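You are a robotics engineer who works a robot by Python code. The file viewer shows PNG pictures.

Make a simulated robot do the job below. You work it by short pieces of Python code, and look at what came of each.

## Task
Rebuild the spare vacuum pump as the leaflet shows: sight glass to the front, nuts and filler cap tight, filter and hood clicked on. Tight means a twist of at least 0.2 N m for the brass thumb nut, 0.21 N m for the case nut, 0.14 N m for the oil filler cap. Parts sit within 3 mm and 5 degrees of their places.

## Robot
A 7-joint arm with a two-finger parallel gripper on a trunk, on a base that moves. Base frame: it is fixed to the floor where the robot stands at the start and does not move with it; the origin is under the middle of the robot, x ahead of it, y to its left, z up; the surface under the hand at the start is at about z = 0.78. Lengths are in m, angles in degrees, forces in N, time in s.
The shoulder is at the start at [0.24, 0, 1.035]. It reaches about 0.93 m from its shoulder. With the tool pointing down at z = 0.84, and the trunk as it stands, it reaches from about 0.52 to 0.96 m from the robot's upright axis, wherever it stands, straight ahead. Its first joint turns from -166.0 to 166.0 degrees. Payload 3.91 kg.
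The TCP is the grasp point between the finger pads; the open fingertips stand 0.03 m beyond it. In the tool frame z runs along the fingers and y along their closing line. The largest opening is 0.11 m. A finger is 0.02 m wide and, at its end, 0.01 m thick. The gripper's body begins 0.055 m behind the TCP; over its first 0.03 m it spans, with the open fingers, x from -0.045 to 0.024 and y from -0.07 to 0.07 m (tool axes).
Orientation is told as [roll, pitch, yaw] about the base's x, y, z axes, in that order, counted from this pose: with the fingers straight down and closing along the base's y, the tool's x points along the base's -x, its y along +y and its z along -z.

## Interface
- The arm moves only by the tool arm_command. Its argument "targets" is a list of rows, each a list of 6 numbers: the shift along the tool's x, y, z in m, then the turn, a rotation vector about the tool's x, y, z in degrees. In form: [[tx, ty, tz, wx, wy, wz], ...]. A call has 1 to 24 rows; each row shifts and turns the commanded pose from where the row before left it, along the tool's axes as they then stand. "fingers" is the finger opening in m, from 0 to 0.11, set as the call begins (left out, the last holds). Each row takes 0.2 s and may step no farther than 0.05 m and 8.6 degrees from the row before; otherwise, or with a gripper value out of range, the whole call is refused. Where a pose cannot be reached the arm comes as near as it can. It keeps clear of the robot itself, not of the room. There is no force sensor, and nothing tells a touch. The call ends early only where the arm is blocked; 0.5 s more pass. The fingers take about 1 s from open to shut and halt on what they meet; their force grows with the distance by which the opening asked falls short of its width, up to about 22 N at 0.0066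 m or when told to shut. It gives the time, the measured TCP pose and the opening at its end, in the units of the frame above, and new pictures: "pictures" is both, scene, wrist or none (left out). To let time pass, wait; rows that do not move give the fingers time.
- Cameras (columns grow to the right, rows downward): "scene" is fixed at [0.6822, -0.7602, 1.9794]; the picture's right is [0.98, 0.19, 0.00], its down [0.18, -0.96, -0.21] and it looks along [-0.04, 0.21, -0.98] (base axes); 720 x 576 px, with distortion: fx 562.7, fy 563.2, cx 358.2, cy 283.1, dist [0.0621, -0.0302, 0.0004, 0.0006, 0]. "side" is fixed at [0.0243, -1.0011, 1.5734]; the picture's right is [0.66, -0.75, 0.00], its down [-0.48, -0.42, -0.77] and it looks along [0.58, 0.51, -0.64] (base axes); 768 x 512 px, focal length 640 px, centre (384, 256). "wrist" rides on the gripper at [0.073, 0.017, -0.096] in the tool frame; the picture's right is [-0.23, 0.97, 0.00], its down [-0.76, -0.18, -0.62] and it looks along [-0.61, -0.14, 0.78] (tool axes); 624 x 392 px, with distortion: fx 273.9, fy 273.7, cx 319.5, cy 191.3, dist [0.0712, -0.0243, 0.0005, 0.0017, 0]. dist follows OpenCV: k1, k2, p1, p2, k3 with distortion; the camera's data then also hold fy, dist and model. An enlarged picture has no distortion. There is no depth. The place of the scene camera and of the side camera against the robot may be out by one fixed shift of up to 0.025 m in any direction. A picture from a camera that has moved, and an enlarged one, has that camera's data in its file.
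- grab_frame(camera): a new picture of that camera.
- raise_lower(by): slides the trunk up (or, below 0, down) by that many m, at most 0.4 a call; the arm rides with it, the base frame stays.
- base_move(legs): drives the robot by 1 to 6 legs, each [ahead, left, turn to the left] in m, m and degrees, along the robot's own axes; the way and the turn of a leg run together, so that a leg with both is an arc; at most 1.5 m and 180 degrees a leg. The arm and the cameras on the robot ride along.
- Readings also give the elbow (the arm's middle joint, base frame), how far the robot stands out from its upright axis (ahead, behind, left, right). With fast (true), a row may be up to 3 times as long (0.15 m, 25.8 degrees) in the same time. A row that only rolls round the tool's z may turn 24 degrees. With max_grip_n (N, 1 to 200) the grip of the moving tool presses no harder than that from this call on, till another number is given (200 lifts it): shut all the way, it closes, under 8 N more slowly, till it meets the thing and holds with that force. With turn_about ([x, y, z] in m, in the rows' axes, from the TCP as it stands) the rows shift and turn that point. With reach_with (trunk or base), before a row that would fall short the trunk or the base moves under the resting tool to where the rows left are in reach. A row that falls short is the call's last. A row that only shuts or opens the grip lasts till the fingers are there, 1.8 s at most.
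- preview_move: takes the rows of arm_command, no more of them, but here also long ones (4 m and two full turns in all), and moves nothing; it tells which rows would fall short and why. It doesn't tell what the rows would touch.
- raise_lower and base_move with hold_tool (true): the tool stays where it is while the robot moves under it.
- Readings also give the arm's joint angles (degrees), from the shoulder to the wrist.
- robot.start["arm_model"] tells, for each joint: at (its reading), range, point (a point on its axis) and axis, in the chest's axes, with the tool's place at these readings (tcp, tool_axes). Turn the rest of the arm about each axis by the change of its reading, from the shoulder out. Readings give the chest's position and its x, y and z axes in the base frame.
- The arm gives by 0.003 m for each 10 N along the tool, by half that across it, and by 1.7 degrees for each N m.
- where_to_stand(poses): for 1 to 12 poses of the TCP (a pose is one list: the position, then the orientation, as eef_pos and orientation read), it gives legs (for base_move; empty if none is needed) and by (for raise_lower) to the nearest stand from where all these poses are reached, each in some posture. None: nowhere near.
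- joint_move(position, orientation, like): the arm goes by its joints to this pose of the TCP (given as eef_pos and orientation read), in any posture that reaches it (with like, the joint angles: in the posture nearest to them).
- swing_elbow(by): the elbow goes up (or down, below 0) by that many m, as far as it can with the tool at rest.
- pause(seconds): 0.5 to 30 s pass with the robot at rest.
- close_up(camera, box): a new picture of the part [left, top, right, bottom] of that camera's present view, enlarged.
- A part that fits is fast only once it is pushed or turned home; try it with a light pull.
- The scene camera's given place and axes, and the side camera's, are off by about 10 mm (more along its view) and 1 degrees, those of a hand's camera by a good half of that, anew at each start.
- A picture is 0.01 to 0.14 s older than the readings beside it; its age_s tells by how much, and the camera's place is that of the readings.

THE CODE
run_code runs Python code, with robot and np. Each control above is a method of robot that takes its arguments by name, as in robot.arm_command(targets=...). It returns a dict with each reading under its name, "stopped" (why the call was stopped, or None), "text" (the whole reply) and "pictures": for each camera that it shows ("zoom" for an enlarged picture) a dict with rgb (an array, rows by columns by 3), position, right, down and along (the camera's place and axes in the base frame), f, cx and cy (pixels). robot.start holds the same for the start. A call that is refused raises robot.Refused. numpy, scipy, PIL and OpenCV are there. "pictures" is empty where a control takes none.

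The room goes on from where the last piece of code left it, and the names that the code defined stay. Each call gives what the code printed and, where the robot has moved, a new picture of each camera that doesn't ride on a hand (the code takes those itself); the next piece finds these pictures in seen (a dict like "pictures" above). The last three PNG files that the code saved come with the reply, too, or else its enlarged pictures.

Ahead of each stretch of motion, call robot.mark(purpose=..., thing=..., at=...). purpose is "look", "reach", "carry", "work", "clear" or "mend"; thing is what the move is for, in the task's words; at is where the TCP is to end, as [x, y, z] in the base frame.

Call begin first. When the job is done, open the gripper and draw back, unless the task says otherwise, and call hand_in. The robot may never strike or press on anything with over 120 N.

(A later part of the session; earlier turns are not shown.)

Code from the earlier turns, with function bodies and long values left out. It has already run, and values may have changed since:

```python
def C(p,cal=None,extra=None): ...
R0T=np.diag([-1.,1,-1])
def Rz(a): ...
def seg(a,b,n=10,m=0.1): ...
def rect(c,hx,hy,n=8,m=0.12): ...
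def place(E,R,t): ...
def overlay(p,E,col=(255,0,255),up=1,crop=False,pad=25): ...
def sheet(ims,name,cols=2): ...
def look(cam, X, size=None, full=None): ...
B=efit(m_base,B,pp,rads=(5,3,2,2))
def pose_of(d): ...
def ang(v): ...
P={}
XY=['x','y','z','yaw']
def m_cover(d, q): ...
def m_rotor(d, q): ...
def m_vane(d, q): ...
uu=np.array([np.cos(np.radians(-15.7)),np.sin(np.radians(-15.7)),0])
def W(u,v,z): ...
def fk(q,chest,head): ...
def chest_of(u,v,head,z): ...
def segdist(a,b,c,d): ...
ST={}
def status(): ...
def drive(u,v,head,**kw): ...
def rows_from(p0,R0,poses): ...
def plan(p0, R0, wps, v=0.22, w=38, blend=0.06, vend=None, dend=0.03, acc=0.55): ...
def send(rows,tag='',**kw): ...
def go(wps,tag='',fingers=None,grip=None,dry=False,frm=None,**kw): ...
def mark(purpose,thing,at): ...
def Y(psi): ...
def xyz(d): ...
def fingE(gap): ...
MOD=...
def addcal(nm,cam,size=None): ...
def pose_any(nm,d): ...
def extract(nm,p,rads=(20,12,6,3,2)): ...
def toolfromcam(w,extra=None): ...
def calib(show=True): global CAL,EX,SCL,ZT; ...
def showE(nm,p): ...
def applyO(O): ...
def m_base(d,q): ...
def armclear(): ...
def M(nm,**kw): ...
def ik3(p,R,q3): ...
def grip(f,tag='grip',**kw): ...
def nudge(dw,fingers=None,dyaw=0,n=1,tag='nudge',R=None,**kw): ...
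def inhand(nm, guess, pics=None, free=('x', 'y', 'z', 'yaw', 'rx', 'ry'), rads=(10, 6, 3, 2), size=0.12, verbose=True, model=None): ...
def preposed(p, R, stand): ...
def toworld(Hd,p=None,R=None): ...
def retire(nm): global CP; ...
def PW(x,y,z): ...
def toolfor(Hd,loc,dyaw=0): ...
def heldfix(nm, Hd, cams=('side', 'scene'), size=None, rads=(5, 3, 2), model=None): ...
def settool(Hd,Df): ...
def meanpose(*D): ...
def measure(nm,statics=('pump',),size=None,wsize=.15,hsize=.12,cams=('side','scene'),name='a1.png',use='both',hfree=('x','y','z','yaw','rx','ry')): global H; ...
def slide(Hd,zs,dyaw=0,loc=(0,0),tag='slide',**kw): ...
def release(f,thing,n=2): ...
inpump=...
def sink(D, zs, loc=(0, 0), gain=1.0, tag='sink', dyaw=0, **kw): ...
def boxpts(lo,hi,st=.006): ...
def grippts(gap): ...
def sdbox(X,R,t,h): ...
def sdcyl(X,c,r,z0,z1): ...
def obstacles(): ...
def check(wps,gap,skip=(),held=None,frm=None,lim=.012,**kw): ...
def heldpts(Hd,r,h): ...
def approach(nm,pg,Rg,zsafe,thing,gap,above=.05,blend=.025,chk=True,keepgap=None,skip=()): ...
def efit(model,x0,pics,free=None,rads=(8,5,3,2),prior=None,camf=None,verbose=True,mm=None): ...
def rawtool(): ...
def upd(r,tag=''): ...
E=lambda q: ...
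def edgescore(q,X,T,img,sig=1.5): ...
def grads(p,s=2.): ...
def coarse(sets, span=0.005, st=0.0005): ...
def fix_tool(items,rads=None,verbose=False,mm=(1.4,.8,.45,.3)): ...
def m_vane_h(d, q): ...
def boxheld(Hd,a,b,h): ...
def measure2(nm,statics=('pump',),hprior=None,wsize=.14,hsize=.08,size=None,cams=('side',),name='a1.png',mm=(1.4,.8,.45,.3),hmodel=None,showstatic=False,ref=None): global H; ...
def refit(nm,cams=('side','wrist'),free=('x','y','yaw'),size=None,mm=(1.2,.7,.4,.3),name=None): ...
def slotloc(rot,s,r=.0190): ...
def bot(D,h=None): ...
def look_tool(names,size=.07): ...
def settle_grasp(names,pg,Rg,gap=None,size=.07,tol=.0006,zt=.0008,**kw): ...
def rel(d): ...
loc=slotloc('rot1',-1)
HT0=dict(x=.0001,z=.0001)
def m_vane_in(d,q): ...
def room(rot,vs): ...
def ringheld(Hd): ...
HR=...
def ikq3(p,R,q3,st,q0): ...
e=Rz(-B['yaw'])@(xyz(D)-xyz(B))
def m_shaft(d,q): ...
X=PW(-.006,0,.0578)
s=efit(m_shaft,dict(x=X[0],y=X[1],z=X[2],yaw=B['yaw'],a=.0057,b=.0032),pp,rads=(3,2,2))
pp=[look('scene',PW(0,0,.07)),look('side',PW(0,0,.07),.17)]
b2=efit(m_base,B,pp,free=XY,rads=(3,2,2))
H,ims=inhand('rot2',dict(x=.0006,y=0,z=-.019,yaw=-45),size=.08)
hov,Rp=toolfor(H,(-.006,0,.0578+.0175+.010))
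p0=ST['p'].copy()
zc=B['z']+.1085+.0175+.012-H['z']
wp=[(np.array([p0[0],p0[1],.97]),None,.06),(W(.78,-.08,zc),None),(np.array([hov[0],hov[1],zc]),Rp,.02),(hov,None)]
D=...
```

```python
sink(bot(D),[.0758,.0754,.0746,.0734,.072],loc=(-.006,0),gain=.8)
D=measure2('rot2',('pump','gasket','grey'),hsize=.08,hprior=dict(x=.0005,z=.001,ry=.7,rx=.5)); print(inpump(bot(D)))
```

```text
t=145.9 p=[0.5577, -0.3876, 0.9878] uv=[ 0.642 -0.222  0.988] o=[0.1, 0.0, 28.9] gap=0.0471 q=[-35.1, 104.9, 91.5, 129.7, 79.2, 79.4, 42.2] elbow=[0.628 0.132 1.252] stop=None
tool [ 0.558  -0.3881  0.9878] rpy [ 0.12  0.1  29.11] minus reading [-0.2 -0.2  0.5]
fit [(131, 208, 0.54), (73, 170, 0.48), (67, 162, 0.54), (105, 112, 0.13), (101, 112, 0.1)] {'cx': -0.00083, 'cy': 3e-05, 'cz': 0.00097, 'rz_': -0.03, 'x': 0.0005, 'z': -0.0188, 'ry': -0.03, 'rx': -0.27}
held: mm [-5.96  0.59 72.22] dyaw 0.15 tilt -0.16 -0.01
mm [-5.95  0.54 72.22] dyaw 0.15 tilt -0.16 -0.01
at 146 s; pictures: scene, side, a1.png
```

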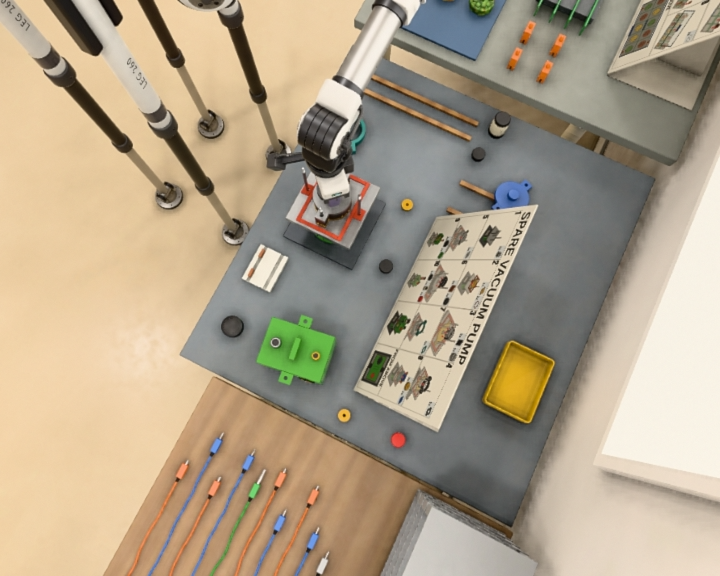

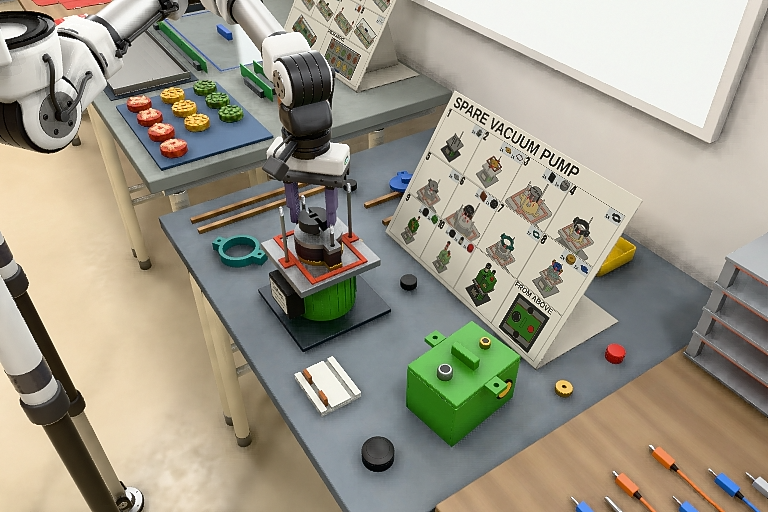

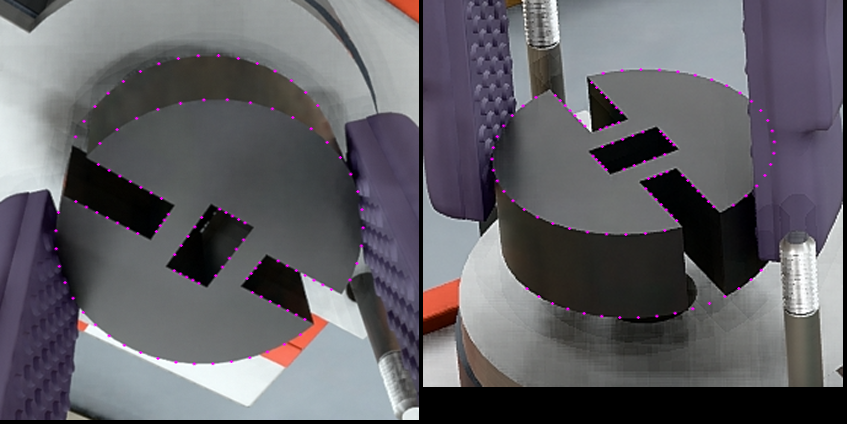

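```python
sink(bot(D),[.069,.065,.0618,.0598,.0588],loc=(-.006,0),gain=.7)
D=measure2('rot2',('pump','gasket'),hsize=.08,hprior=dict(x=.0005,z=.001,ry=.7,rx=.5))
def arm_obst(p,R,q3,verbose=True):
    q,pts=ik3(p,R,q3); out={}
    X=np.vstack([pts[1]+(pts[3]-pts[1])*np.linspace(0,1,30)[:,None],pts[3]+(pts[5]-pts[3])*np.linspace(0,1,30)[:,None]])
    for k,f in obstacles().items():
        d=f(X).min()
        if d<.1: out[k]=round(float(d),3)
    print('arm axis near:',out,q.round(0))
if abs(D['z']-B['z']-.0595)<.0012:
    P['rot2']={**D,'z':B['z']+.0595,'rx':0,'ry':0}; B['z0']=.0595
    release(.060,'black rotor')
    V=P['vb1']; Rg=Y(V['yaw']+90); pg=xyz(V)+[0,0,.03-.0045]; arm_obst(pg,Rg,105)
    approach('vb1',pg,Rg,1.055,'brown vane',.02,above=.04)
    ims=look_tool(('vb1','vb2'))
    ims=settle_grasp(('vb1','vb2'),pg,Rg,gap=.02)
    pp=[look('scene',xyz(P['rot2']))]; sheet(ims+[overlay(p,M('rot2'),crop=400) for p in pp],'a1.png',3)
```

```text
t=147.2 p=[0.5574, -0.3895, 0.974] uv=[ 0.642 -0.224  0.974] o=[0.2, 0.0, 28.9] gap=0.0471 q=[-34.5, 104.1, 93.3, 129.7, 80.9, 78.6, 41.7] elbow=[0.63  0.13  1.245] stop=None
tool [ 0.5578 -0.3892  0.9753] rpy [ 0.17  0.05 29.03] minus reading [-0.2 -0.8  0.3]
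fit [(143, 208, 0.46), (72, 170, 0.49), (102, 112, 0.13), (99, 112, 0.13)] {'cx': -0.00094, 'cy': -0.00206, 'cz': -0.0007, 'rz_': 0.06, 'x': 0.00051, 'z': -0.01881, 'ry': -0.06, 'rx': -0.31}
held: mm [-5.91 -0.48 59.69] dyaw 0.09 tilt -0.12 -0.07
t=148.1 p=[0.558, -0.3885, 0.9744] uv=[ 0.642 -0.223  0.974] o=[0.2, 0.0, 28.9] gap=0.06 q=[-34.5, 104.1, 93.4, 129.7, 81.0, 78.5, 41.7] elbow=[0.63  0.13  1.245] stop=None
arm axis near: {'studF': 0.049, 'studL': 0.089, 'studR': 0.094} [ -6.  80. 105. 121. 107.  83. -27.]
near: {'rot2': (5.4, 0.0)}
near: {'vb1': (7.0, 0.8)}
13 rows
t=151.1 p=[0.422, -0.4965, 0.8667] uv=[ 0.541 -0.364  0.867] o=[0.2, 0.0, 74.1] gap=0.06 q=[-2.4, 97.7, 109.0, 123.6, 93.9, 69.7, -30.1] elbow=[ 0.682 -0.052  1.2  ] stop=None
fit [(34, 44, 0.4), (29, 44, 0.25)] {'cx': 0.00072, 'cy': -0.00212, 'cz': -0.00023, 'rz_': 0.14}
tool [ 0.423  -0.4984  0.8673] rpy [ 0.19  0.06 74.21] minus reading [ 0.8 -1.9  0.2]
4 rows
t=152.4 p=[0.4261, -0.4986, 0.8279] uv=[ 0.545 -0.365  0.828] o=[-0.2, -0.3, 74.1] gap=0.0198 q=[-0.9, 94.6, 113.7, 121.1, 98.7, 67.7, -30.6] elbow=[ 0.684 -0.064  1.175] stop=None
fit [(40, 44, 0.49), (32, 44, 0.37)] {'cx': 0.00017, 'cy': -0.002, 'cz': 0.00045, 'rz_': 0.1}
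tool [ 0.4263 -0.4997  0.8275] rpy [-0.15 -0.2  74.29] minus reading [ 0.2 -1.4  0.1]
error in tool axes [-1.13  2.05  0.28]
t=152.8 p=[0.4236, -0.4967, 0.8275] uv=[ 0.542 -0.364  0.828] o=[-0.2, -0.2, 74.1] gap=0.0198 q=[-1.0, 94.6, 113.8, 121.6, 98.9, 67.7, -31.0] elbow=[ 0.685 -0.064  1.177] stop=None
fit [(33, 44, 0.44), (26, 44, 0.67)] {'cx': -0.00013, 'cy': -0.00118, 'cz': -0.00012, 'rz_': 0.07}
tool [ 0.4252 -0.4975  0.8275] rpy [-0.22 -0.14 74.17] minus reading [ 0.7 -0.9 -0. ]
at 153 s; pictures: scene, side, a1.png
```

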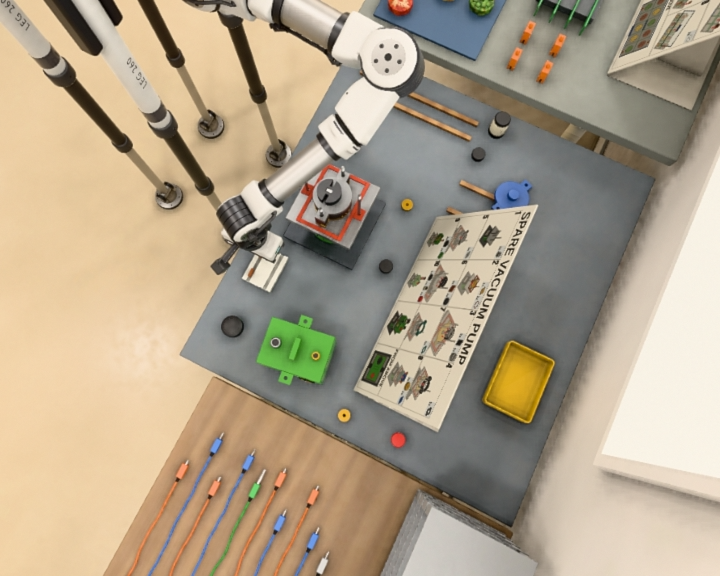

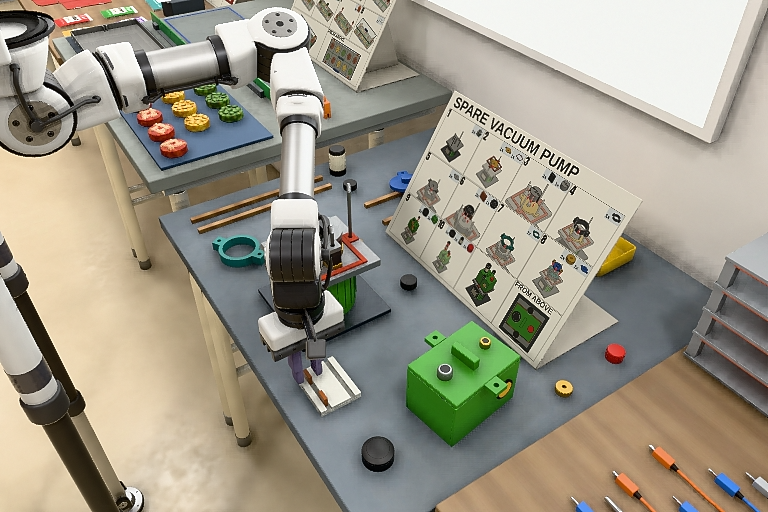

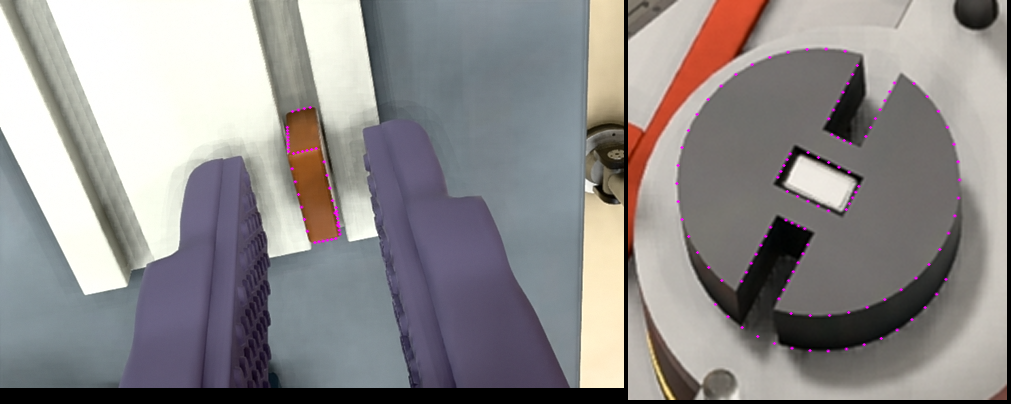

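```python
def armnow():
    a,b,pts=fk(np.array(ST['joint angles']),ST['chest position'],ang(ST['chest axes'][0])); out={}
    X=np.vstack([pts[1]+(pts[3]-pts[1])*np.linspace(0,1,30)[:,None],pts[3]+(pts[5]-pts[3])*np.linspace(0,1,30)[:,None]])
    for k,f in obstacles().items():
        d=f(X).min()
        if d<.1: out[k]=round(float(d),3)
    print('arm axis now near:',out)
armnow()
pp=[look('scene',xyz(P['rot2']))]; P['rot2']=efit(m_rotor,P['rot2'],pp,free=['x','y','yaw'],rads=(3,2,2)); print(inpump(P['rot2']))
def vane_to_hover(nm,s):
    global H,loc,D
    H=rel(P[nm]); H.update(y=0,yaw=-90,rx=0,ry=0); print({k:round(H[k],4) for k in ('x','y','z','ry')})
    grip(0.0); MOD[nm]=m_vane_h; loc=slotloc('rot2',s,.0188); print(loc)
    hov,Rp=toolfor(H,(*loc,.0595+.017+.009)); p0=ST['p'].copy(); zc=B['z']+.1085+.017+.012-H['z']
    wp=[(np.array([p0[0],p0[1],zc]),None,.05),(np.array([hov[0],hov[1],zc]),Rp,.02),(hov,None)]
    if check(wp,.006,skip=(nm,),held=boxheld(H,.003,.0095,.017))<4: raise RuntimeError('path')
    mark('carry','brown vane',toolfor(H,(*loc,.064))[0]); go(wp,'carry '+nm,vend=.04,dend=.012)
    D=measure2(nm,('pump','gasket','rot2'),hsize=.05,hprior=dict(x=.0007,y=.0003,z=.0007,ry=.5,rx=.4)); print(inpump(bot(D)))
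    sink(bot(D),[.0825,.0795,.0781,.0775],loc=loc,gain=.6)
    D=measure2(nm,('pump','gasket','rot2'),hsize=.05,hprior=HT0); print(inpump(bot(D)))
vane_to_hover('vb1',1)
```

```text
arm axis now near: {'studF': 0.084}
fit [(106, 112, 0.1)] {'x': 0.5582, 'y': -0.3888, 'yaw': -15.61}
mm [-5.9  -0.39 59.5 ] dyaw -0.03 tilt 0.00 0.00
{'x': np.float64(-0.0008), 'y': 0, 'z': np.float64(-0.0258), 'ry': 0}
t=153.6 p=[0.4236, -0.4967, 0.8275] uv=[ 0.542 -0.364  0.828] o=[-0.2, -0.2, 74.1] gap=0.0049 q=[-1.0, 94.6, 113.8, 121.6, 98.9, 67.7, -31.0] elbow=[ 0.685 -0.064  1.177] stop=None
(np.float64(-0.005889577832776335), np.float64(0.018405618126555237))
near: {'held-shaft': (11.8, 0.98), 'held-rot2': (9.0, 0.98)}
14 rows
t=156.8 p=[0.5629, -0.3709, 1.0056] uv=[ 0.642 -0.205  1.006] o=[0.1, 0.2, 74.6] gap=0.0049 q=[-39.1, 99.9, 85.8, 131.1, 79.7, 86.5, -2.1] elbow=[0.62  0.156 1.227] stop=None
tool [ 0.5636 -0.3696  1.0064] rpy [ 0.08  0.23 74.58] minus reading [0.4 0.5 1. ]
fit [(75, 128, 0.44), (82, 170, 0.59), (91, 112, 0.21), (16, 39, 0.8), (28, 38, 0.19)] {'cx': 1e-05, 'cy': -0.00024, 'cz': 0.00113, 'rz_': -0.02, 'x': -0.00069, 'y': 0.00022, 'z': -0.02642, 'ry': 0.39, 'rx': 0.12}
held: mm [-6.05 18.71 83.12] dyaw 0.16 tilt -0.55 0.36
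mm [-6.11 18.52 83.12] dyaw 0.16 tilt -0.55 0.36
t=157.7 p=[0.564, -0.3687, 1.0019] uv=[ 0.643 -0.202  1.002] o=[0.1, 0.2, 74.6] gap=0.0049 q=[-39.0, 99.6, 86.5, 131.2, 80.4, 86.2, -2.2] elbow=[0.62  0.162 1.224] stop=None
tool [ 0.5641 -0.3697  1.0018] rpy [ 0.09  0.2  74.55] minus reading [-0.2 -0.6  0.4]
fit [(73, 128, 0.47), (72, 170, 0.76), (85, 112, 0.18), (18, 39, 0.83), (28, 38, 0.16)] {'cx': -0.00061, 'cy': -0.00011, 'cz': 0.00082, 'rz_': -0.08, 'x': -0.00069, 'z': -0.02643}
held: mm [-5.64 18.82 78.44] dyaw 0.12 tilt -0.51 0.36
mm [-5.7  18.64 78.44] dyaw 0.12 tilt -0.51 0.36
at 158 s; pictures: scene, side, a1.png
```

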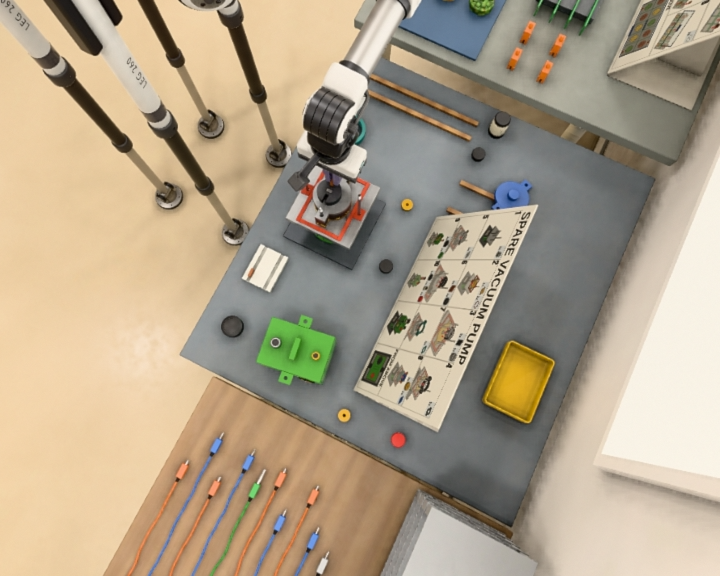

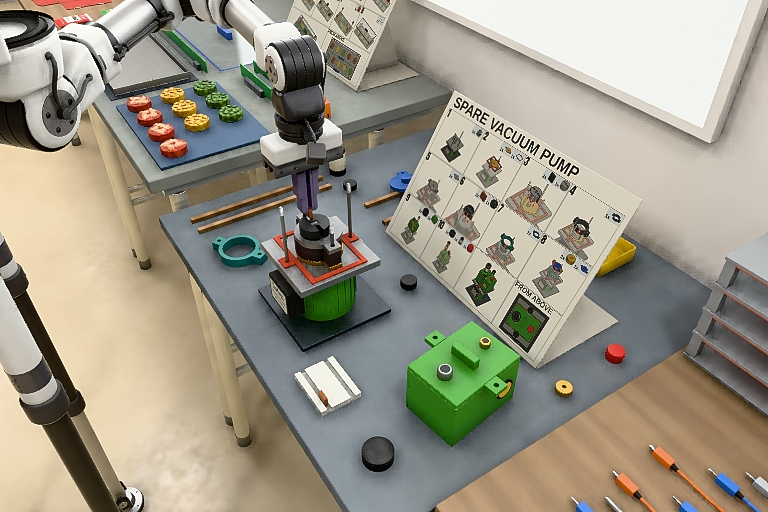

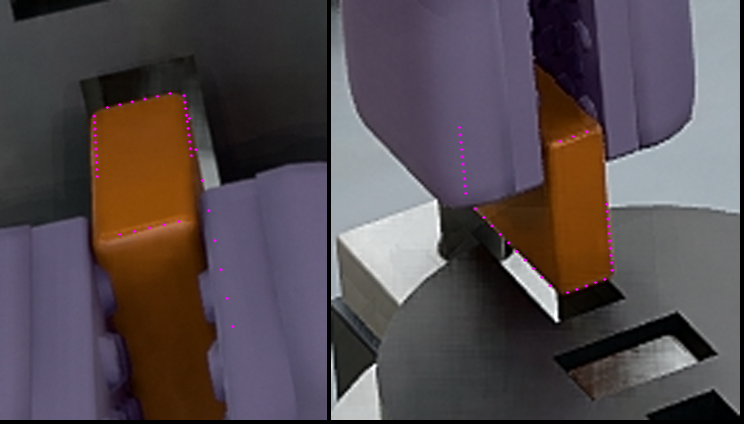

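```python
def vane_in(nm,s):
    global D
    sink(bot(D),[.0774,.0765,.0754,.0742,.073],loc=loc,gain=.6)
    H0=dict(H); D=measure2(nm,('pump','gasket','rot2'),hsize=.05,hprior=HT0); print(inpump(bot(D)))
    if D['z']-B['z']>.0745: return False
    zend=.0595+.0304+H['z']; sink(bot(D),[.070,.0668,zend+.0008,zend],loc=(loc[0],loc[1]-s*.0006),gain=.8)
    release(.02,'brown vane'); X=PW(*loc,.059); P[nm].update(x=X[0],y=X[1],z=X[2],yaw=B['yaw']); MOD[nm]=m_vane; return True
if vane_in('vb1',1):
    V=P['vb2']; Rg=Y(V['yaw']+90); pg=xyz(V)+[0,0,.03-.004]
    approach('vb2',pg,Rg,1.05,'brown vane',.02,above=.025); armnow()
    ims=look_tool(('vb2',)); ims=settle_grasp(('vb2',),pg,Rg); armnow()
    pp=[look('scene',xyz(P['rot2']))]; sheet(ims+[overlay(p,lambda q:M('rot2')(q)+M('vb1')(q),crop=400) for p in pp],'a2.png',3)
```

```text
t=158.9 p=[0.5621, -0.37, 0.9951] uv=[ 0.641 -0.204  0.995] o=[0.1, 0.2, 74.6] gap=0.0049 q=[-38.8, 99.3, 87.2, 131.3, 81.1, 85.8, -2.5] elbow=[0.62  0.156 1.221] stop=None
tool [ 0.5633 -0.3701  0.9967] rpy [ 0.08  0.22 74.6 ] minus reading [ 0.4 -0.4  0.6]
fit [(81, 128, 0.43), (75, 170, 0.6), (87, 112, 0.23), (14, 39, 0.77), (12, 38, 0.2)] {'cx': -0.00031, 'cy': -0.00085, 'cz': -0.00043, 'rz_': 0.01, 'x': -0.00069, 'z': -0.02641}
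held: mm [-6.25 18.16 73.49] dyaw 0.18 tilt -0.54 0.36
mm [-6.31 17.98 73.49] dyaw 0.18 tilt -0.54 0.36
t=159.8 p=[0.5636, -0.3694, 0.9875] uv=[ 0.643 -0.203  0.988] o=[0.0, 0.2, 74.6] gap=0.0049 q=[-38.7, 98.8, 88.5, 131.5, 82.4, 85.2, -2.6] elbow=[0.62  0.158 1.216] stop=None
t=160.6 p=[0.5636, -0.3693, 0.9875] uv=[ 0.643 -0.203  0.988] o=[0.0, 0.2, 74.6] gap=0.0202 q=[-38.7, 98.8, 88.5, 131.5, 82.4, 85.1, -2.6] elbow=[0.62  0.158 1.216] stop=None
near: {'rot2': (10.7, 0.0)}
near: {'vb2': (7.0, 0.67)}
12 rows
t=163.4 p=[0.4128, -0.5455, 0.8483] uv=[ 0.545 -0.413  0.848] o=[0.0, -0.1, 74.2] gap=0.0201 q=[4.4, 93.0, 108.7, 114.7, 95.1, 71.8, -28.9] elbow=[ 0.68  -0.095  1.168] stop=None
arm axis now near: {}
fit [(33, 44, 0.22)] {'cx': -0.0001, 'cy': -0.00215, 'cz': 0.00048, 'rz_': 0.07}
tool [ 0.4128 -0.5453  0.8488] rpy [ 0.04 -0.   74.16] minus reading [-0.  -0.9  0.5]
3 rows
t=164.4 p=[0.4098, -0.5433, 0.828] uv=[ 0.542 -0.412  0.828] o=[-0.1, -0.1, 74.2] gap=0.0201 q=[5.0, 91.5, 110.8, 114.1, 97.3, 70.5, -29.6] elbow=[ 0.678 -0.103  1.157] stop=None
fit [(37, 44, 0.45)] {'cx': -0.00019, 'cy': -0.00232, 'cz': -0.00013, 'rz_': 0.05}
tool [ 0.4107 -0.5436  0.8289] rpy [-0.03 -0.09 74.15] minus reading [ 0.4 -1.3  0.4]
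error in tool axes [ 0.17 -1.26  1.41]
t=164.8 p=[0.411, -0.543, 0.827] uv=[ 0.543 -0.412  0.827] o=[-0.1, -0.1, 74.2] gap=0.0201 q=[5.0, 91.4, 110.9, 113.8, 97.4, 70.5, -29.4] elbow=[ 0.683 -0.103  1.158] stop=None
fit [(34, 44, 0.47)] {'cx': -0.00115, 'cy': -0.00075, 'cz': -0.00014, 'rz_': -0.05}
tool [ 0.4116 -0.5444  0.828 ] rpy [-0.06 -0.03 74.23] minus reading [-0.2 -1.1  0.5]
arm axis now near: {'studF': 0.096}
at 165 s; pictures: scene, side, a1.png, a2.png
```

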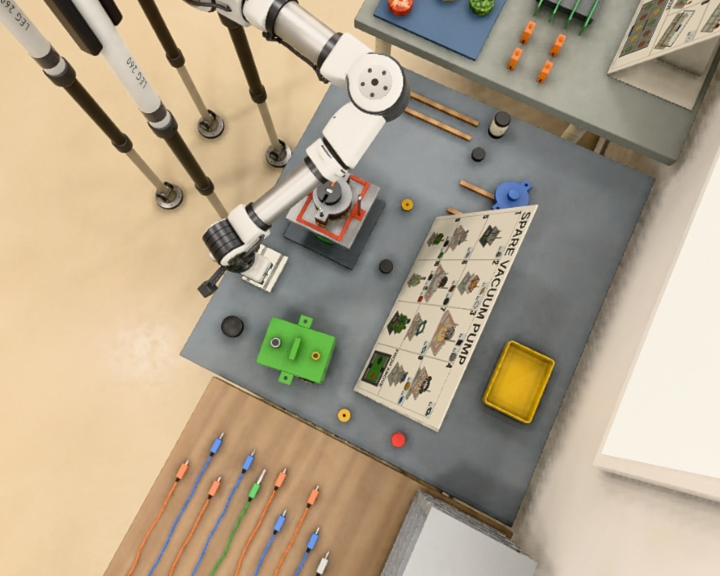

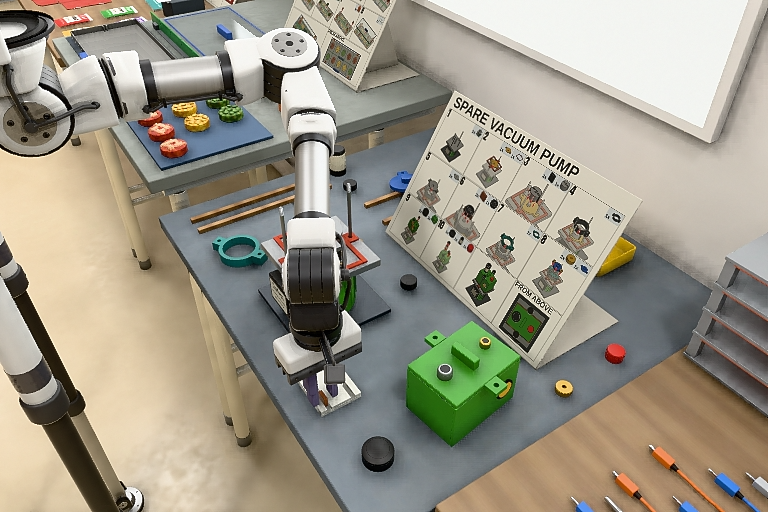

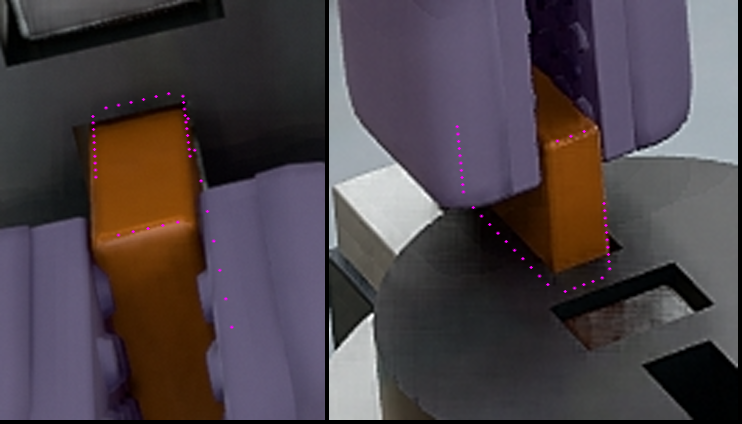

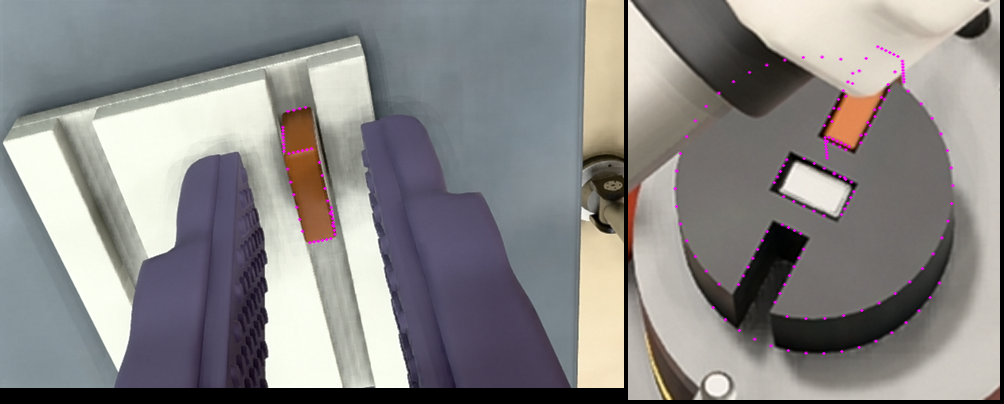

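```python
pp=[look('scene',xyz(P['rot2']))]; P['rot2']=efit(m_rotor,P['rot2'],pp,free=['x','y','yaw'],rads=(3,2,2)); print(inpump(P['rot2']))
vane_to_hover('vb2',-1)
```

```text
fit [(94, 112, 0.11)] {'x': 0.55814, 'y': -0.3888, 'yaw': -15.59}
mm [-5.96 -0.42 59.5 ] dyaw -0.01 tilt 0.00 0.00
{'x': np.float64(0.0003), 'y': 0, 'z': np.float64(-0.0265), 'ry': 0}
t=165.6 p=[0.411, -0.543, 0.8269] uv=[ 0.543 -0.412  0.827] o=[-0.1, -0.1, 74.2] gap=0.0048 q=[5.0, 91.4, 110.9, 113.8, 97.4, 70.5, -29.3] elbow=[ 0.683 -0.103  1.158] stop=None
(np.float64(-0.0059626515958188155), np.float64(-0.01921789576572552))
near: {'held-rot2': (9.0, 0.98)}
14 rows
t=168.8 p=[0.5528, -0.4092, 1.0101] uv=[ 0.643 -0.244  1.01 ] o=[-0.1, -0.1, 74.2] gap=0.0048 q=[-31.5, 100.6, 86.3, 127.1, 79.3, 86.6, -5.2] elbow=[0.642 0.118 1.23 ] stop=None
tool [ 0.5528 -0.4094  1.0101] rpy [-0.07 -0.04 74.15] minus reading [-0.3 -0.8 -0. ]
fit [(95, 128, 0.47), (93, 170, 0.31), (42, 112, 0.19), (24, 39, 0.49), (24, 38, 0.26)] {'cx': -0.00065, 'cy': -0.00138, 'cz': -7e-05, 'rz_': 0.02, 'x': 0.00027, 'y': 7e-05, 'z': -0.02603, 'ry': 0.29, 'rx': 0.08}
held: mm [ -5.65 -21.41  87.2 ] dyaw -0.29 tilt -0.24 0.07
mm [ -5.65 -21.48  87.2 ] dyaw -0.29 tilt -0.24 0.07
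t=169.9 p=[0.5531, -0.4078, 1.0004] uv=[ 0.643 -0.243  1.   ] o=[-0.1, -0.1, 74.2] gap=0.0048 q=[-31.5, 100.1, 87.5, 127.4, 80.5, 85.9, -5.3] elbow=[0.641 0.118 1.224] stop=None
tool [ 0.5536 -0.4086  1.0011] rpy [-0.04 -0.   74.19] minus reading [ 0.4 -1.2  0.1]
fit [(95, 128, 0.53), (101, 170, 0.29), (37, 112, 0.28), (23, 39, 0.32), (27, 38, 0.31)] {'cx': 0.00024, 'cy': -0.00174, 'cz': -0.00076, 'rz_': 0.08, 'x': 0.00027, 'z': -0.02608}
held: mm [ -5.06 -20.41  78.1 ] dyaw -0.24 tilt -0.26 0.12
mm [ -5.07 -20.49  78.1 ] dyaw -0.24 tilt -0.26 0.12
at 170 s; pictures: scene, side, a1.png
```

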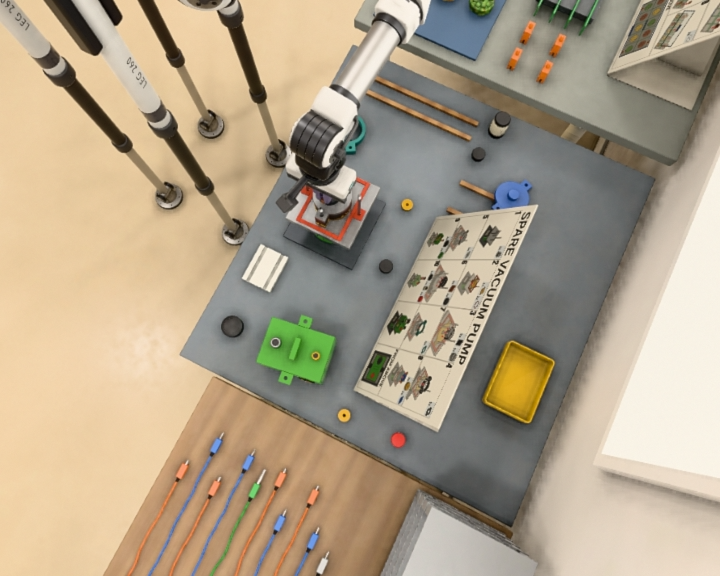

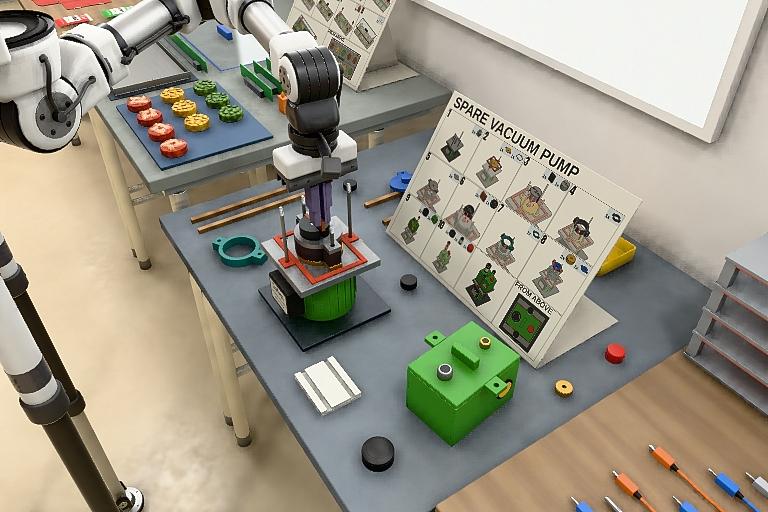

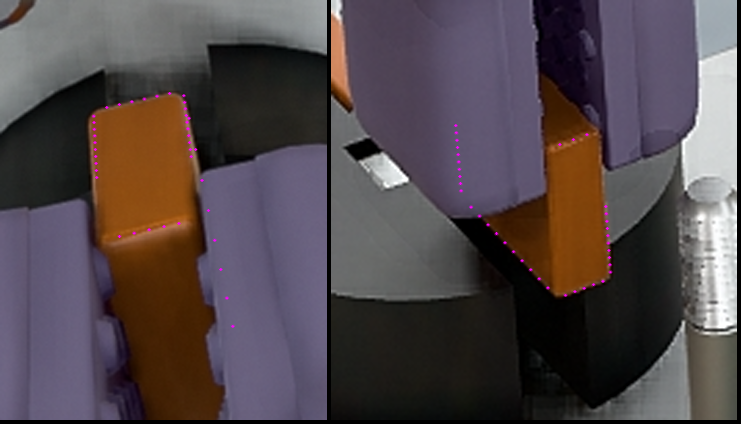

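```python
D={**D}; b=bot(D); e=xyz(b)-PW(*loc,0); D['x']+=e[0]*.25; D['y']+=e[1]*.25
ok=vane_in('vb2',-1); print(ok)
if ok:
    pw=[look('wrist',xyz(P['pump'])+[0,0,.06],.14),look('wrist',xyz(P['gasket']),.14)]; fix_tool([(M('pump'),pw[0]),(M('gasket'),pw[1])])
    pp=[look('wrist',xyz(P['vb2']),.05),look('side',xyz(P['vb2']))]; camf=lambda p,d:(C(p),C(p,extra=ST['ex']))[p['id']=='wrist']
    d=efit(m_vane_in,{**P['vb2'],'s':-1,'a':.0027,'b':.0092},pp,free=XY,mm=(1.5,.8,.4),prior=dict(z=.0005,yaw=1),camf=camf); print(inpump(d))
    sheet([overlay(camf(p,0),lambda q:m_vane_in(d,q),crop=420,pad=50) for p in pp],'a1.png')
```

```text
t=171.2 p=[0.5526, -0.4061, 0.9949] uv=[ 0.642 -0.241  0.995] o=[-0.1, -0.1, 74.2] gap=0.0048 q=[-31.8, 99.7, 88.2, 127.7, 81.2, 85.5, -5.3] elbow=[0.641 0.119 1.224] stop=None
tool [ 0.5536 -0.4068  0.9956] rpy [-0.06  0.04 74.19] minus reading [ 0.5 -1.3  0.5]
fit [(94, 128, 0.55), (101, 170, 0.26), (40, 112, 0.47), (21, 39, 0.44), (22, 38, 0.26)] {'cx': -4e-05, 'cy': -0.00209, 'cz': 7e-05, 'rz_': 0.06, 'x': 0.00027, 'z': -0.02608}
held: mm [ -5.49 -18.7   72.58] dyaw -0.23 tilt -0.31 0.10
mm [ -5.49 -18.8   72.58] dyaw -0.23 tilt -0.31 0.10
t=172.1 p=[0.5529, -0.4066, 0.9868] uv=[ 0.642 -0.242  0.987] o=[0.0, -0.1, 74.2] gap=0.0048 q=[-31.7, 99.2, 89.3, 127.8, 82.2, 85.0, -5.4] elbow=[0.64  0.117 1.221] stop=None
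t=172.9 p=[0.5529, -0.4065, 0.9868] uv=[ 0.642 -0.242  0.987] o=[0.0, -0.1, 74.2] gap=0.02 q=[-31.7, 99.3, 89.3, 127.8, 82.2, 84.9, -5.5] elbow=[0.64  0.117 1.221] stop=None
True
tool [ 0.5541 -0.4069  0.9878] rpy [-0.   -0.01 74.32] minus reading [ 0.  -1.   0.5]
fit [(30, 53, 0.71), (38, 53, 0.26)] {'x': 0.55366, 'y': -0.4065, 'z': 0.95647, 'yaw': -16.11}
mm [ -5.52 -18.67  59.59] dyaw -0.53 tilt 0.00 0.00
at 173 s; pictures: scene, side, a1.png
```

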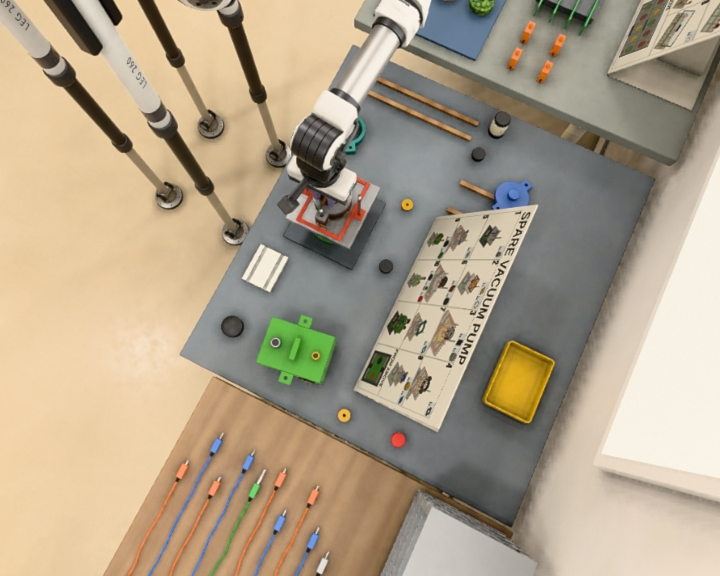

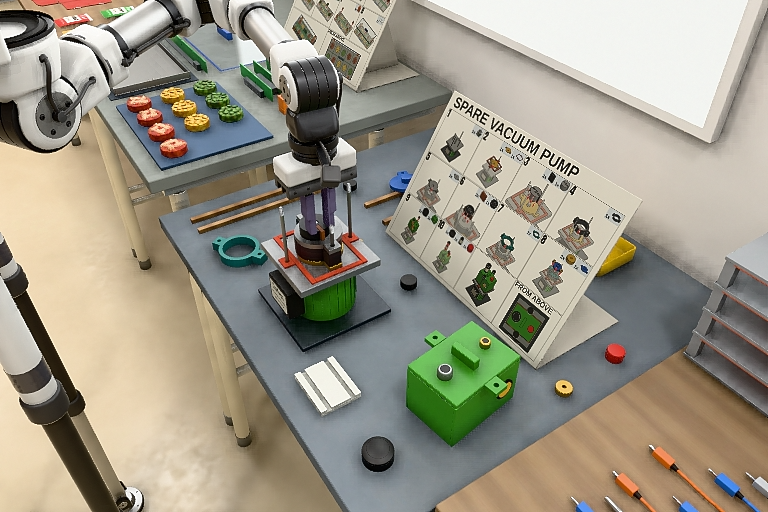

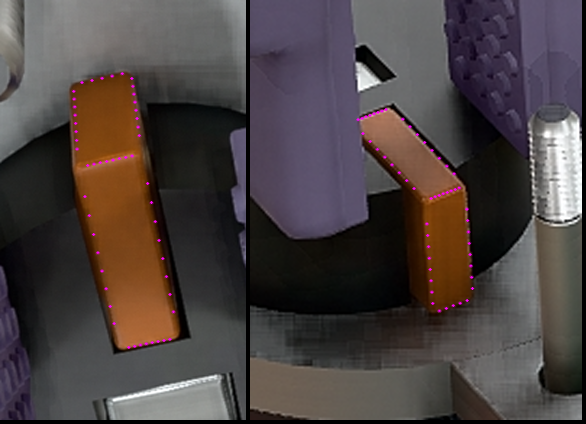

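```python
P['vb2'].update({k:d[k] for k in XY})
K=P['teal']; Rg=Y(K['yaw']+45); pg=xyz(K)+[0,0,.03-.012]; p0=ST['p'].copy()
wp=[(np.array([p0[0],p0[1],1.052]),ST['R'],.02),(W(.635,-.06,1.05),None),(W(.615,-.025,.94),Rg),(pg+[0,0,.05]+uu*.004,None)]
if min(check(wp,.02),check([(pg,Rg)],.092,frm=(pg+[0,0,.05],Rg)))>4:
    mark('reach','teal ring',pg)
    if go(wp,'to teal',fingers=.02):
        ims=look_tool(('teal',),.13); rloc=room('rot2',(('vb1',1),('vb2',-1)))
        sheet(ims,'a1.png')
```

```text
near: {'rot2': (10.8, 0.0)}
near: {'teal': (8.0, 0.67)}
11 rows
t=175.5 p=[0.5562, -0.1768, 0.8626] uv=[ 0.583 -0.02   0.863] o=[0.1, -0.2, 60.7] gap=0.02 q=[-77.6, 84.5, 108.8, 146.1, 108.7, 84.4, 33.4] elbow=[0.43  0.306 1.114] stop=None
fit [(151, 190, 0.1)] {'cx': -0.00019, 'cy': -0.00119, 'cz': -0.00036, 'rz_': 0.07}
tool [ 0.5566 -0.1784  0.8631] rpy [ 0.05 -0.1  60.87] minus reading [ 0.1 -1.3  0.2]
rot2 mm [-5.82 -0.34 59.5 ] dyaw 0.35 tilt 0.00 0.00
fit [(31, 32, 0.27), (32, 32, 0.34)] {'x': 0.56315, 'y': -0.37086, 'z': 0.95634, 'yaw': -15.23}
vb1 mm [-5.95 18.21 59.47] dyaw 0.35 tilt 0.00 0.00
fit [(50, 53, 0.21), (44, 53, 0.43)] {'x': 0.55365, 'y': -0.40636, 'z': 0.95633, 'yaw': -15.48}
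vb2 mm [ -5.57 -18.53  59.46] dyaw 0.10 tilt 0.00 0.00
corners [[-3.0, 27.7], [-9.0, 27.7], [-2.6, -28.0], [-8.6, -28.0]] best ring offset [ 1.17 -0.   -0.  ]
at 176 s; pictures: scene, side, a1.png
```

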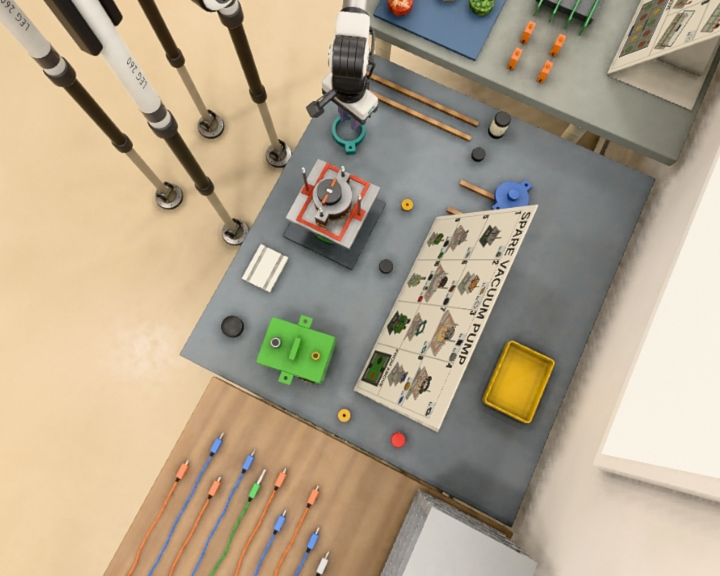

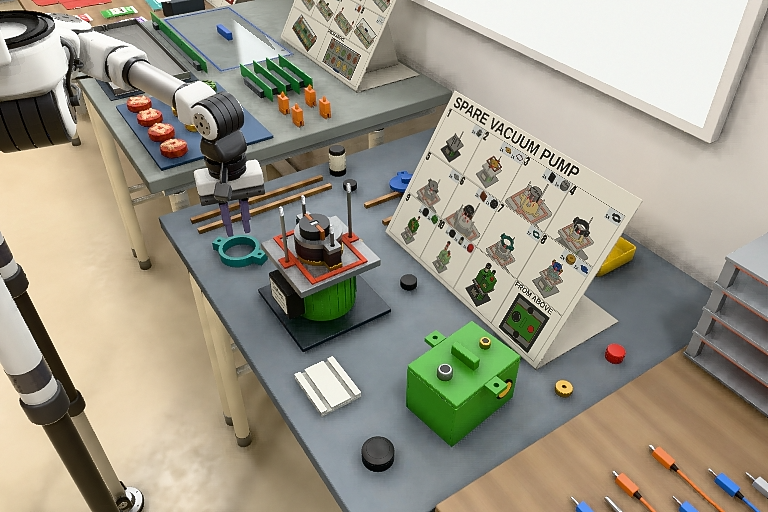

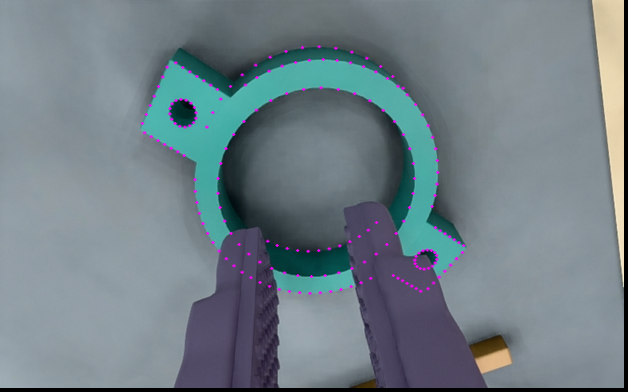

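```python
go([(pg,Rg)],'at teal',fingers=.092,v=.03)
ims=look_tool(('teal',),.13); et=ST['R'].T@(pg-ST['p']); print((et*1000).round(2))
if np.abs(et).max()<.003 and ST['finger_gap']>.09:
    grip(0.0); H,ims=inhand('teal',dict(x=0,y=0,z=-.018,yaw=-45),size=.13); retire('teal')
    hov,Rp=toolfor(H,(0,0,.0806+.018+.012)); p0=ST['p'].copy(); zc=B['z']+.1085+.018+.012-H['z']
    wp=[(p0+[0,0,.05]+uu*.006,None,.02),(W(.62,-.03,.95),None),(W(.635,-.07,zc),None),(np.array([hov[0],hov[1],zc]),Rp,.02),(hov,None)]
    if check(wp,.076,skip=('teal',),held=ringheld(H))>4:
        mark('carry','teal ring',toolfor(H,(0,0,.060))[0])
        if go(wp,'carry teal',vend=.05,dend=.01):
            D=measure2('teal',('pump','gasket'),hsize=.13,hprior=HR,cams=('side','scene'))
            sink(bot(D),[.1065,.103,.1012,.1005],gain=.7,dyaw=-(D['yaw']-B['yaw']))
            D=measure2('teal',('pump','gasket'),hsize=.13,hprior=HT0,cams=('side','scene'))
```

```text
9 rows
t=177.7 p=[0.5539, -0.174, 0.8153] uv=[ 0.58  -0.018  0.815] o=[0.0, -0.1, 60.4] gap=0.0916 q=[-78.0, 81.7, 117.1, 143.3, 116.9, 81.3, 34.8] elbow=[0.427 0.3   1.091] stop=None
fit [(186, 190, 0.13)] {'cx': -0.0007, 'cy': -0.00119, 'cz': -0.00091, 'rz_': 0.0}
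tool [ 0.5543 -0.1745  0.8153] rpy [ 0.05 -0.01 60.36] minus reading [-0.1 -0.8 -0.4]
[1.44 0.14 0.49]
t=178.9 p=[0.5544, -0.173, 0.8143] uv=[ 0.581 -0.017  0.814] o=[0.0, -0.1, 60.4] gap=0.076 q=[-78.2, 81.8, 117.2, 143.4, 116.9, 81.2, 34.9] elbow=[0.425 0.301 1.089] stop=None
fit [(183, 190, 0.12)] {'x': -0.00204, 'y': 5e-05, 'z': -0.01843, 'yaw': -44.64, 'rx': -0.31, 'ry': 0.02}
near: {}
13 rows
t=181.9 p=[0.5644, -0.3879, 1.0256] uv=[ 0.648 -0.221  1.026] o=[0.3, -0.1, 29.0] gap=0.076 q=[-35.3, 99.2, 82.8, 127.6, 78.3, 90.3, 42.5] elbow=[0.631 0.137 1.225] stop=None
tool [ 0.5657 -0.3897  1.0262] rpy [ 0.32 -0.09 29.29] minus reading [ 0.8 -1.7  0.4]
fit [(41, 128, 0.46), (62, 170, 0.35), (176, 190, 0.16), (170, 190, 0.2), (85, 190, 0.26)] {'cx': 0.00041, 'cy': -0.00136, 'cz': -0.00053, 'rz_': 0.05, 'x': -0.00198, 'y': -3e-05, 'z': -0.01848, 'yaw': -44.55, 'ry': -0.12, 'rx': -0.07}
held: mm [  0.2   -0.26 110.13] dyaw 0.25 tilt 0.32 -0.06
t=183.0 p=[0.5658, -0.3883, 1.0177] uv=[ 0.65  -0.221  1.018] o=[0.3, -0.1, 29.0] gap=0.076 q=[-35.2, 98.6, 84.1, 127.8, 79.5, 89.7, 42.4] elbow=[0.631 0.139 1.219] stop=None
tool [ 0.5661 -0.3894  1.0167] rpy [ 0.32 -0.01 29.22] minus reading [ 0.4 -0.8 -0.3]
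fit [(45, 128, 0.46), (61, 170, 0.48), (180, 190, 0.18), (170, 190, 0.25), (91, 190, 0.24)] {'cx': 0.00038, 'cy': -0.00062, 'cz': 0.00041, 'rz_': 0.08, 'x': -0.00202, 'z': -0.01846}
held: mm [  0.38  -0.18 101.39] dyaw 0.24 tilt 0.28 0.01
at 183 s; pictures: scene, side, a1.png
```

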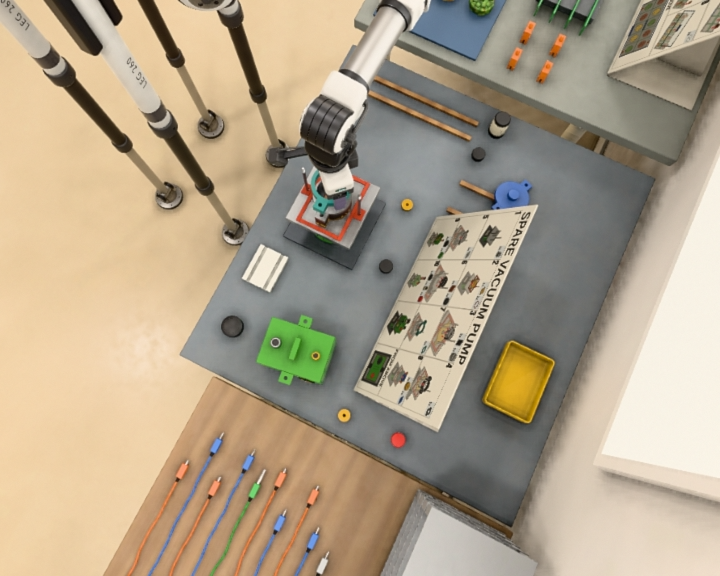

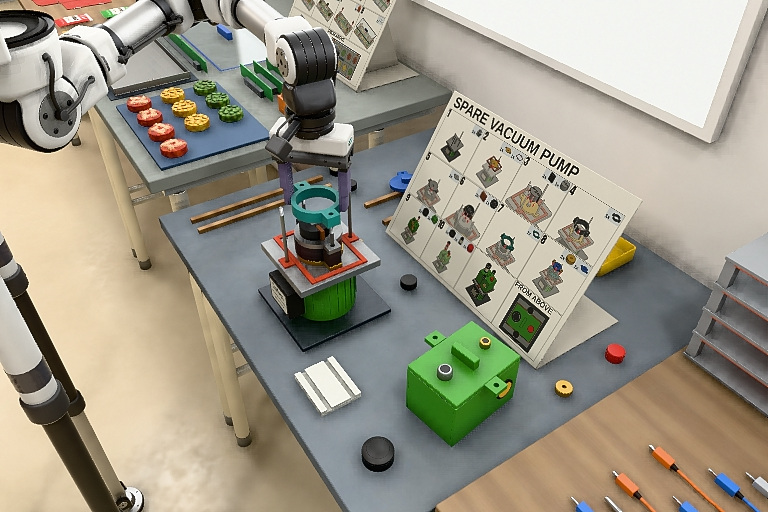

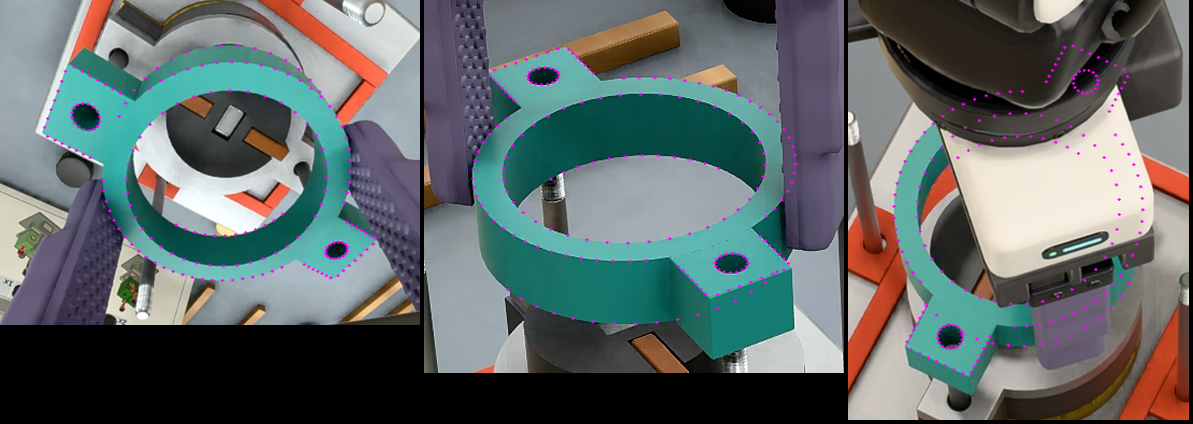

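```python
sink(bot(D),[.0995,.0975,.095,.091,.086,.081,.078,.0755,.072,.067,.063,.0605,.0592],loc=(-.0001,0),gain=.7)
D=measure2('teal',('pump','gasket'),hsize=.13,hprior=dict(x=.0005,z=.001,ry=.7,rx=.5),cams=('side','scene'))
pp=[look(c,xyz(P['blue'])) for c in ('scene','side')]; P['blue']=efit(m_cover,P['blue'],pp,free=XY+['rx','ry'],rads=(6,4,3,2))
if abs(D['z']-B['z']-.060)<.0012:
    P['teal']={**D,'z':B['z']+.060,'rx':0,'ry':0}; B['z0']=.060
    release(.088,'teal ring')
    Bl=P['blue']; Rb,tb=pose_of(Bl); Rg=Rb@Rz(45)@R0T; nb=Rb[:,2]; pg=tb+nb*(.03+.0012); p0=ST['p'].copy()
    wp=[(np.array([p0[0],p0[1],1.052]),ST['R'],.02),(W(.80,-.06,1.05),None),(pg+nb*.15,Rg),(pg+nb*.05,None)]
    if min(check(wp,.088),check([(pg,Rg)],.04,frm=(pg+nb*.05,Rg),skip=('blue',)))>4:
        mark('reach','blue cover',pg)
        if go(wp,'to blue'):
            armnow(); ims=look_tool(('blue',),.13); sheet(ims,'a2.png')
```

```text
t=185.8 p=[0.5639, -0.3892, 0.9754] uv=[ 0.648 -0.222  0.975] o=[0.2, 0.0, 29.0] gap=0.076 q=[-35.0, 96.0, 89.7, 128.8, 85.1, 86.7, 41.7] elbow=[0.633 0.14  1.201] stop=None
tool [ 0.5652 -0.389   0.9757] rpy [ 0.12 -0.03 29.21] minus reading [ 0.7 -0.2  0.4]
fit [(78, 128, 0.55), (48, 170, 0.49), (165, 190, 0.17), (152, 190, 0.25), (82, 190, 0.33)] {'cx': 0.00018, 'cy': -0.00079, 'cz': 0.00046, 'rz_': 0.03, 'x': -0.00196, 'z': -0.0185, 'ry': -0.1, 'rx': 0.04}
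held: mm [-0.5  -0.11 60.18] dyaw 0.22 tilt 0.20 -0.03
fit [(120, 172, 0.36), (108, 172, 0.22)] {'x': 0.9398, 'y': -0.2657, 'z': 0.7951, 'yaw': -38.55, 'rx': -8.54, 'ry': 2.46}
t=186.6 p=[0.5646, -0.39, 0.9736] uv=[ 0.649 -0.223  0.974] o=[0.1, -0.1, 29.1] gap=0.0875 q=[-35.0, 95.9, 89.8, 128.9, 85.3, 86.5, 41.7] elbow=[0.636 0.138 1.199] stop=None
near: {'teal': (5.9, 0.0)}
near: {}
15 rows
t=190.0 p=[0.9438, -0.2538, 0.8761] uv=[0.977 0.011 0.876] o=[-7.9, 3.7, 6.2] gap=0.0875 q=[-35.8, 81.3, 89.0, 57.4, 89.6, 83.4, 137.0] elbow=[0.631 0.144 1.108] stop=None
arm axis now near: {}
fit [(132, 172, 0.32)] {'cx': 0.0003, 'cy': 0.00114, 'cz': -0.00045, 'rz_': -0.04}
tool [ 0.9438 -0.2533  0.8767] rpy [-7.95  3.79  6.1 ] minus reading [0.2 0.8 0.1]
at 190 s; pictures: scene, side, a1.png, a2.png
```

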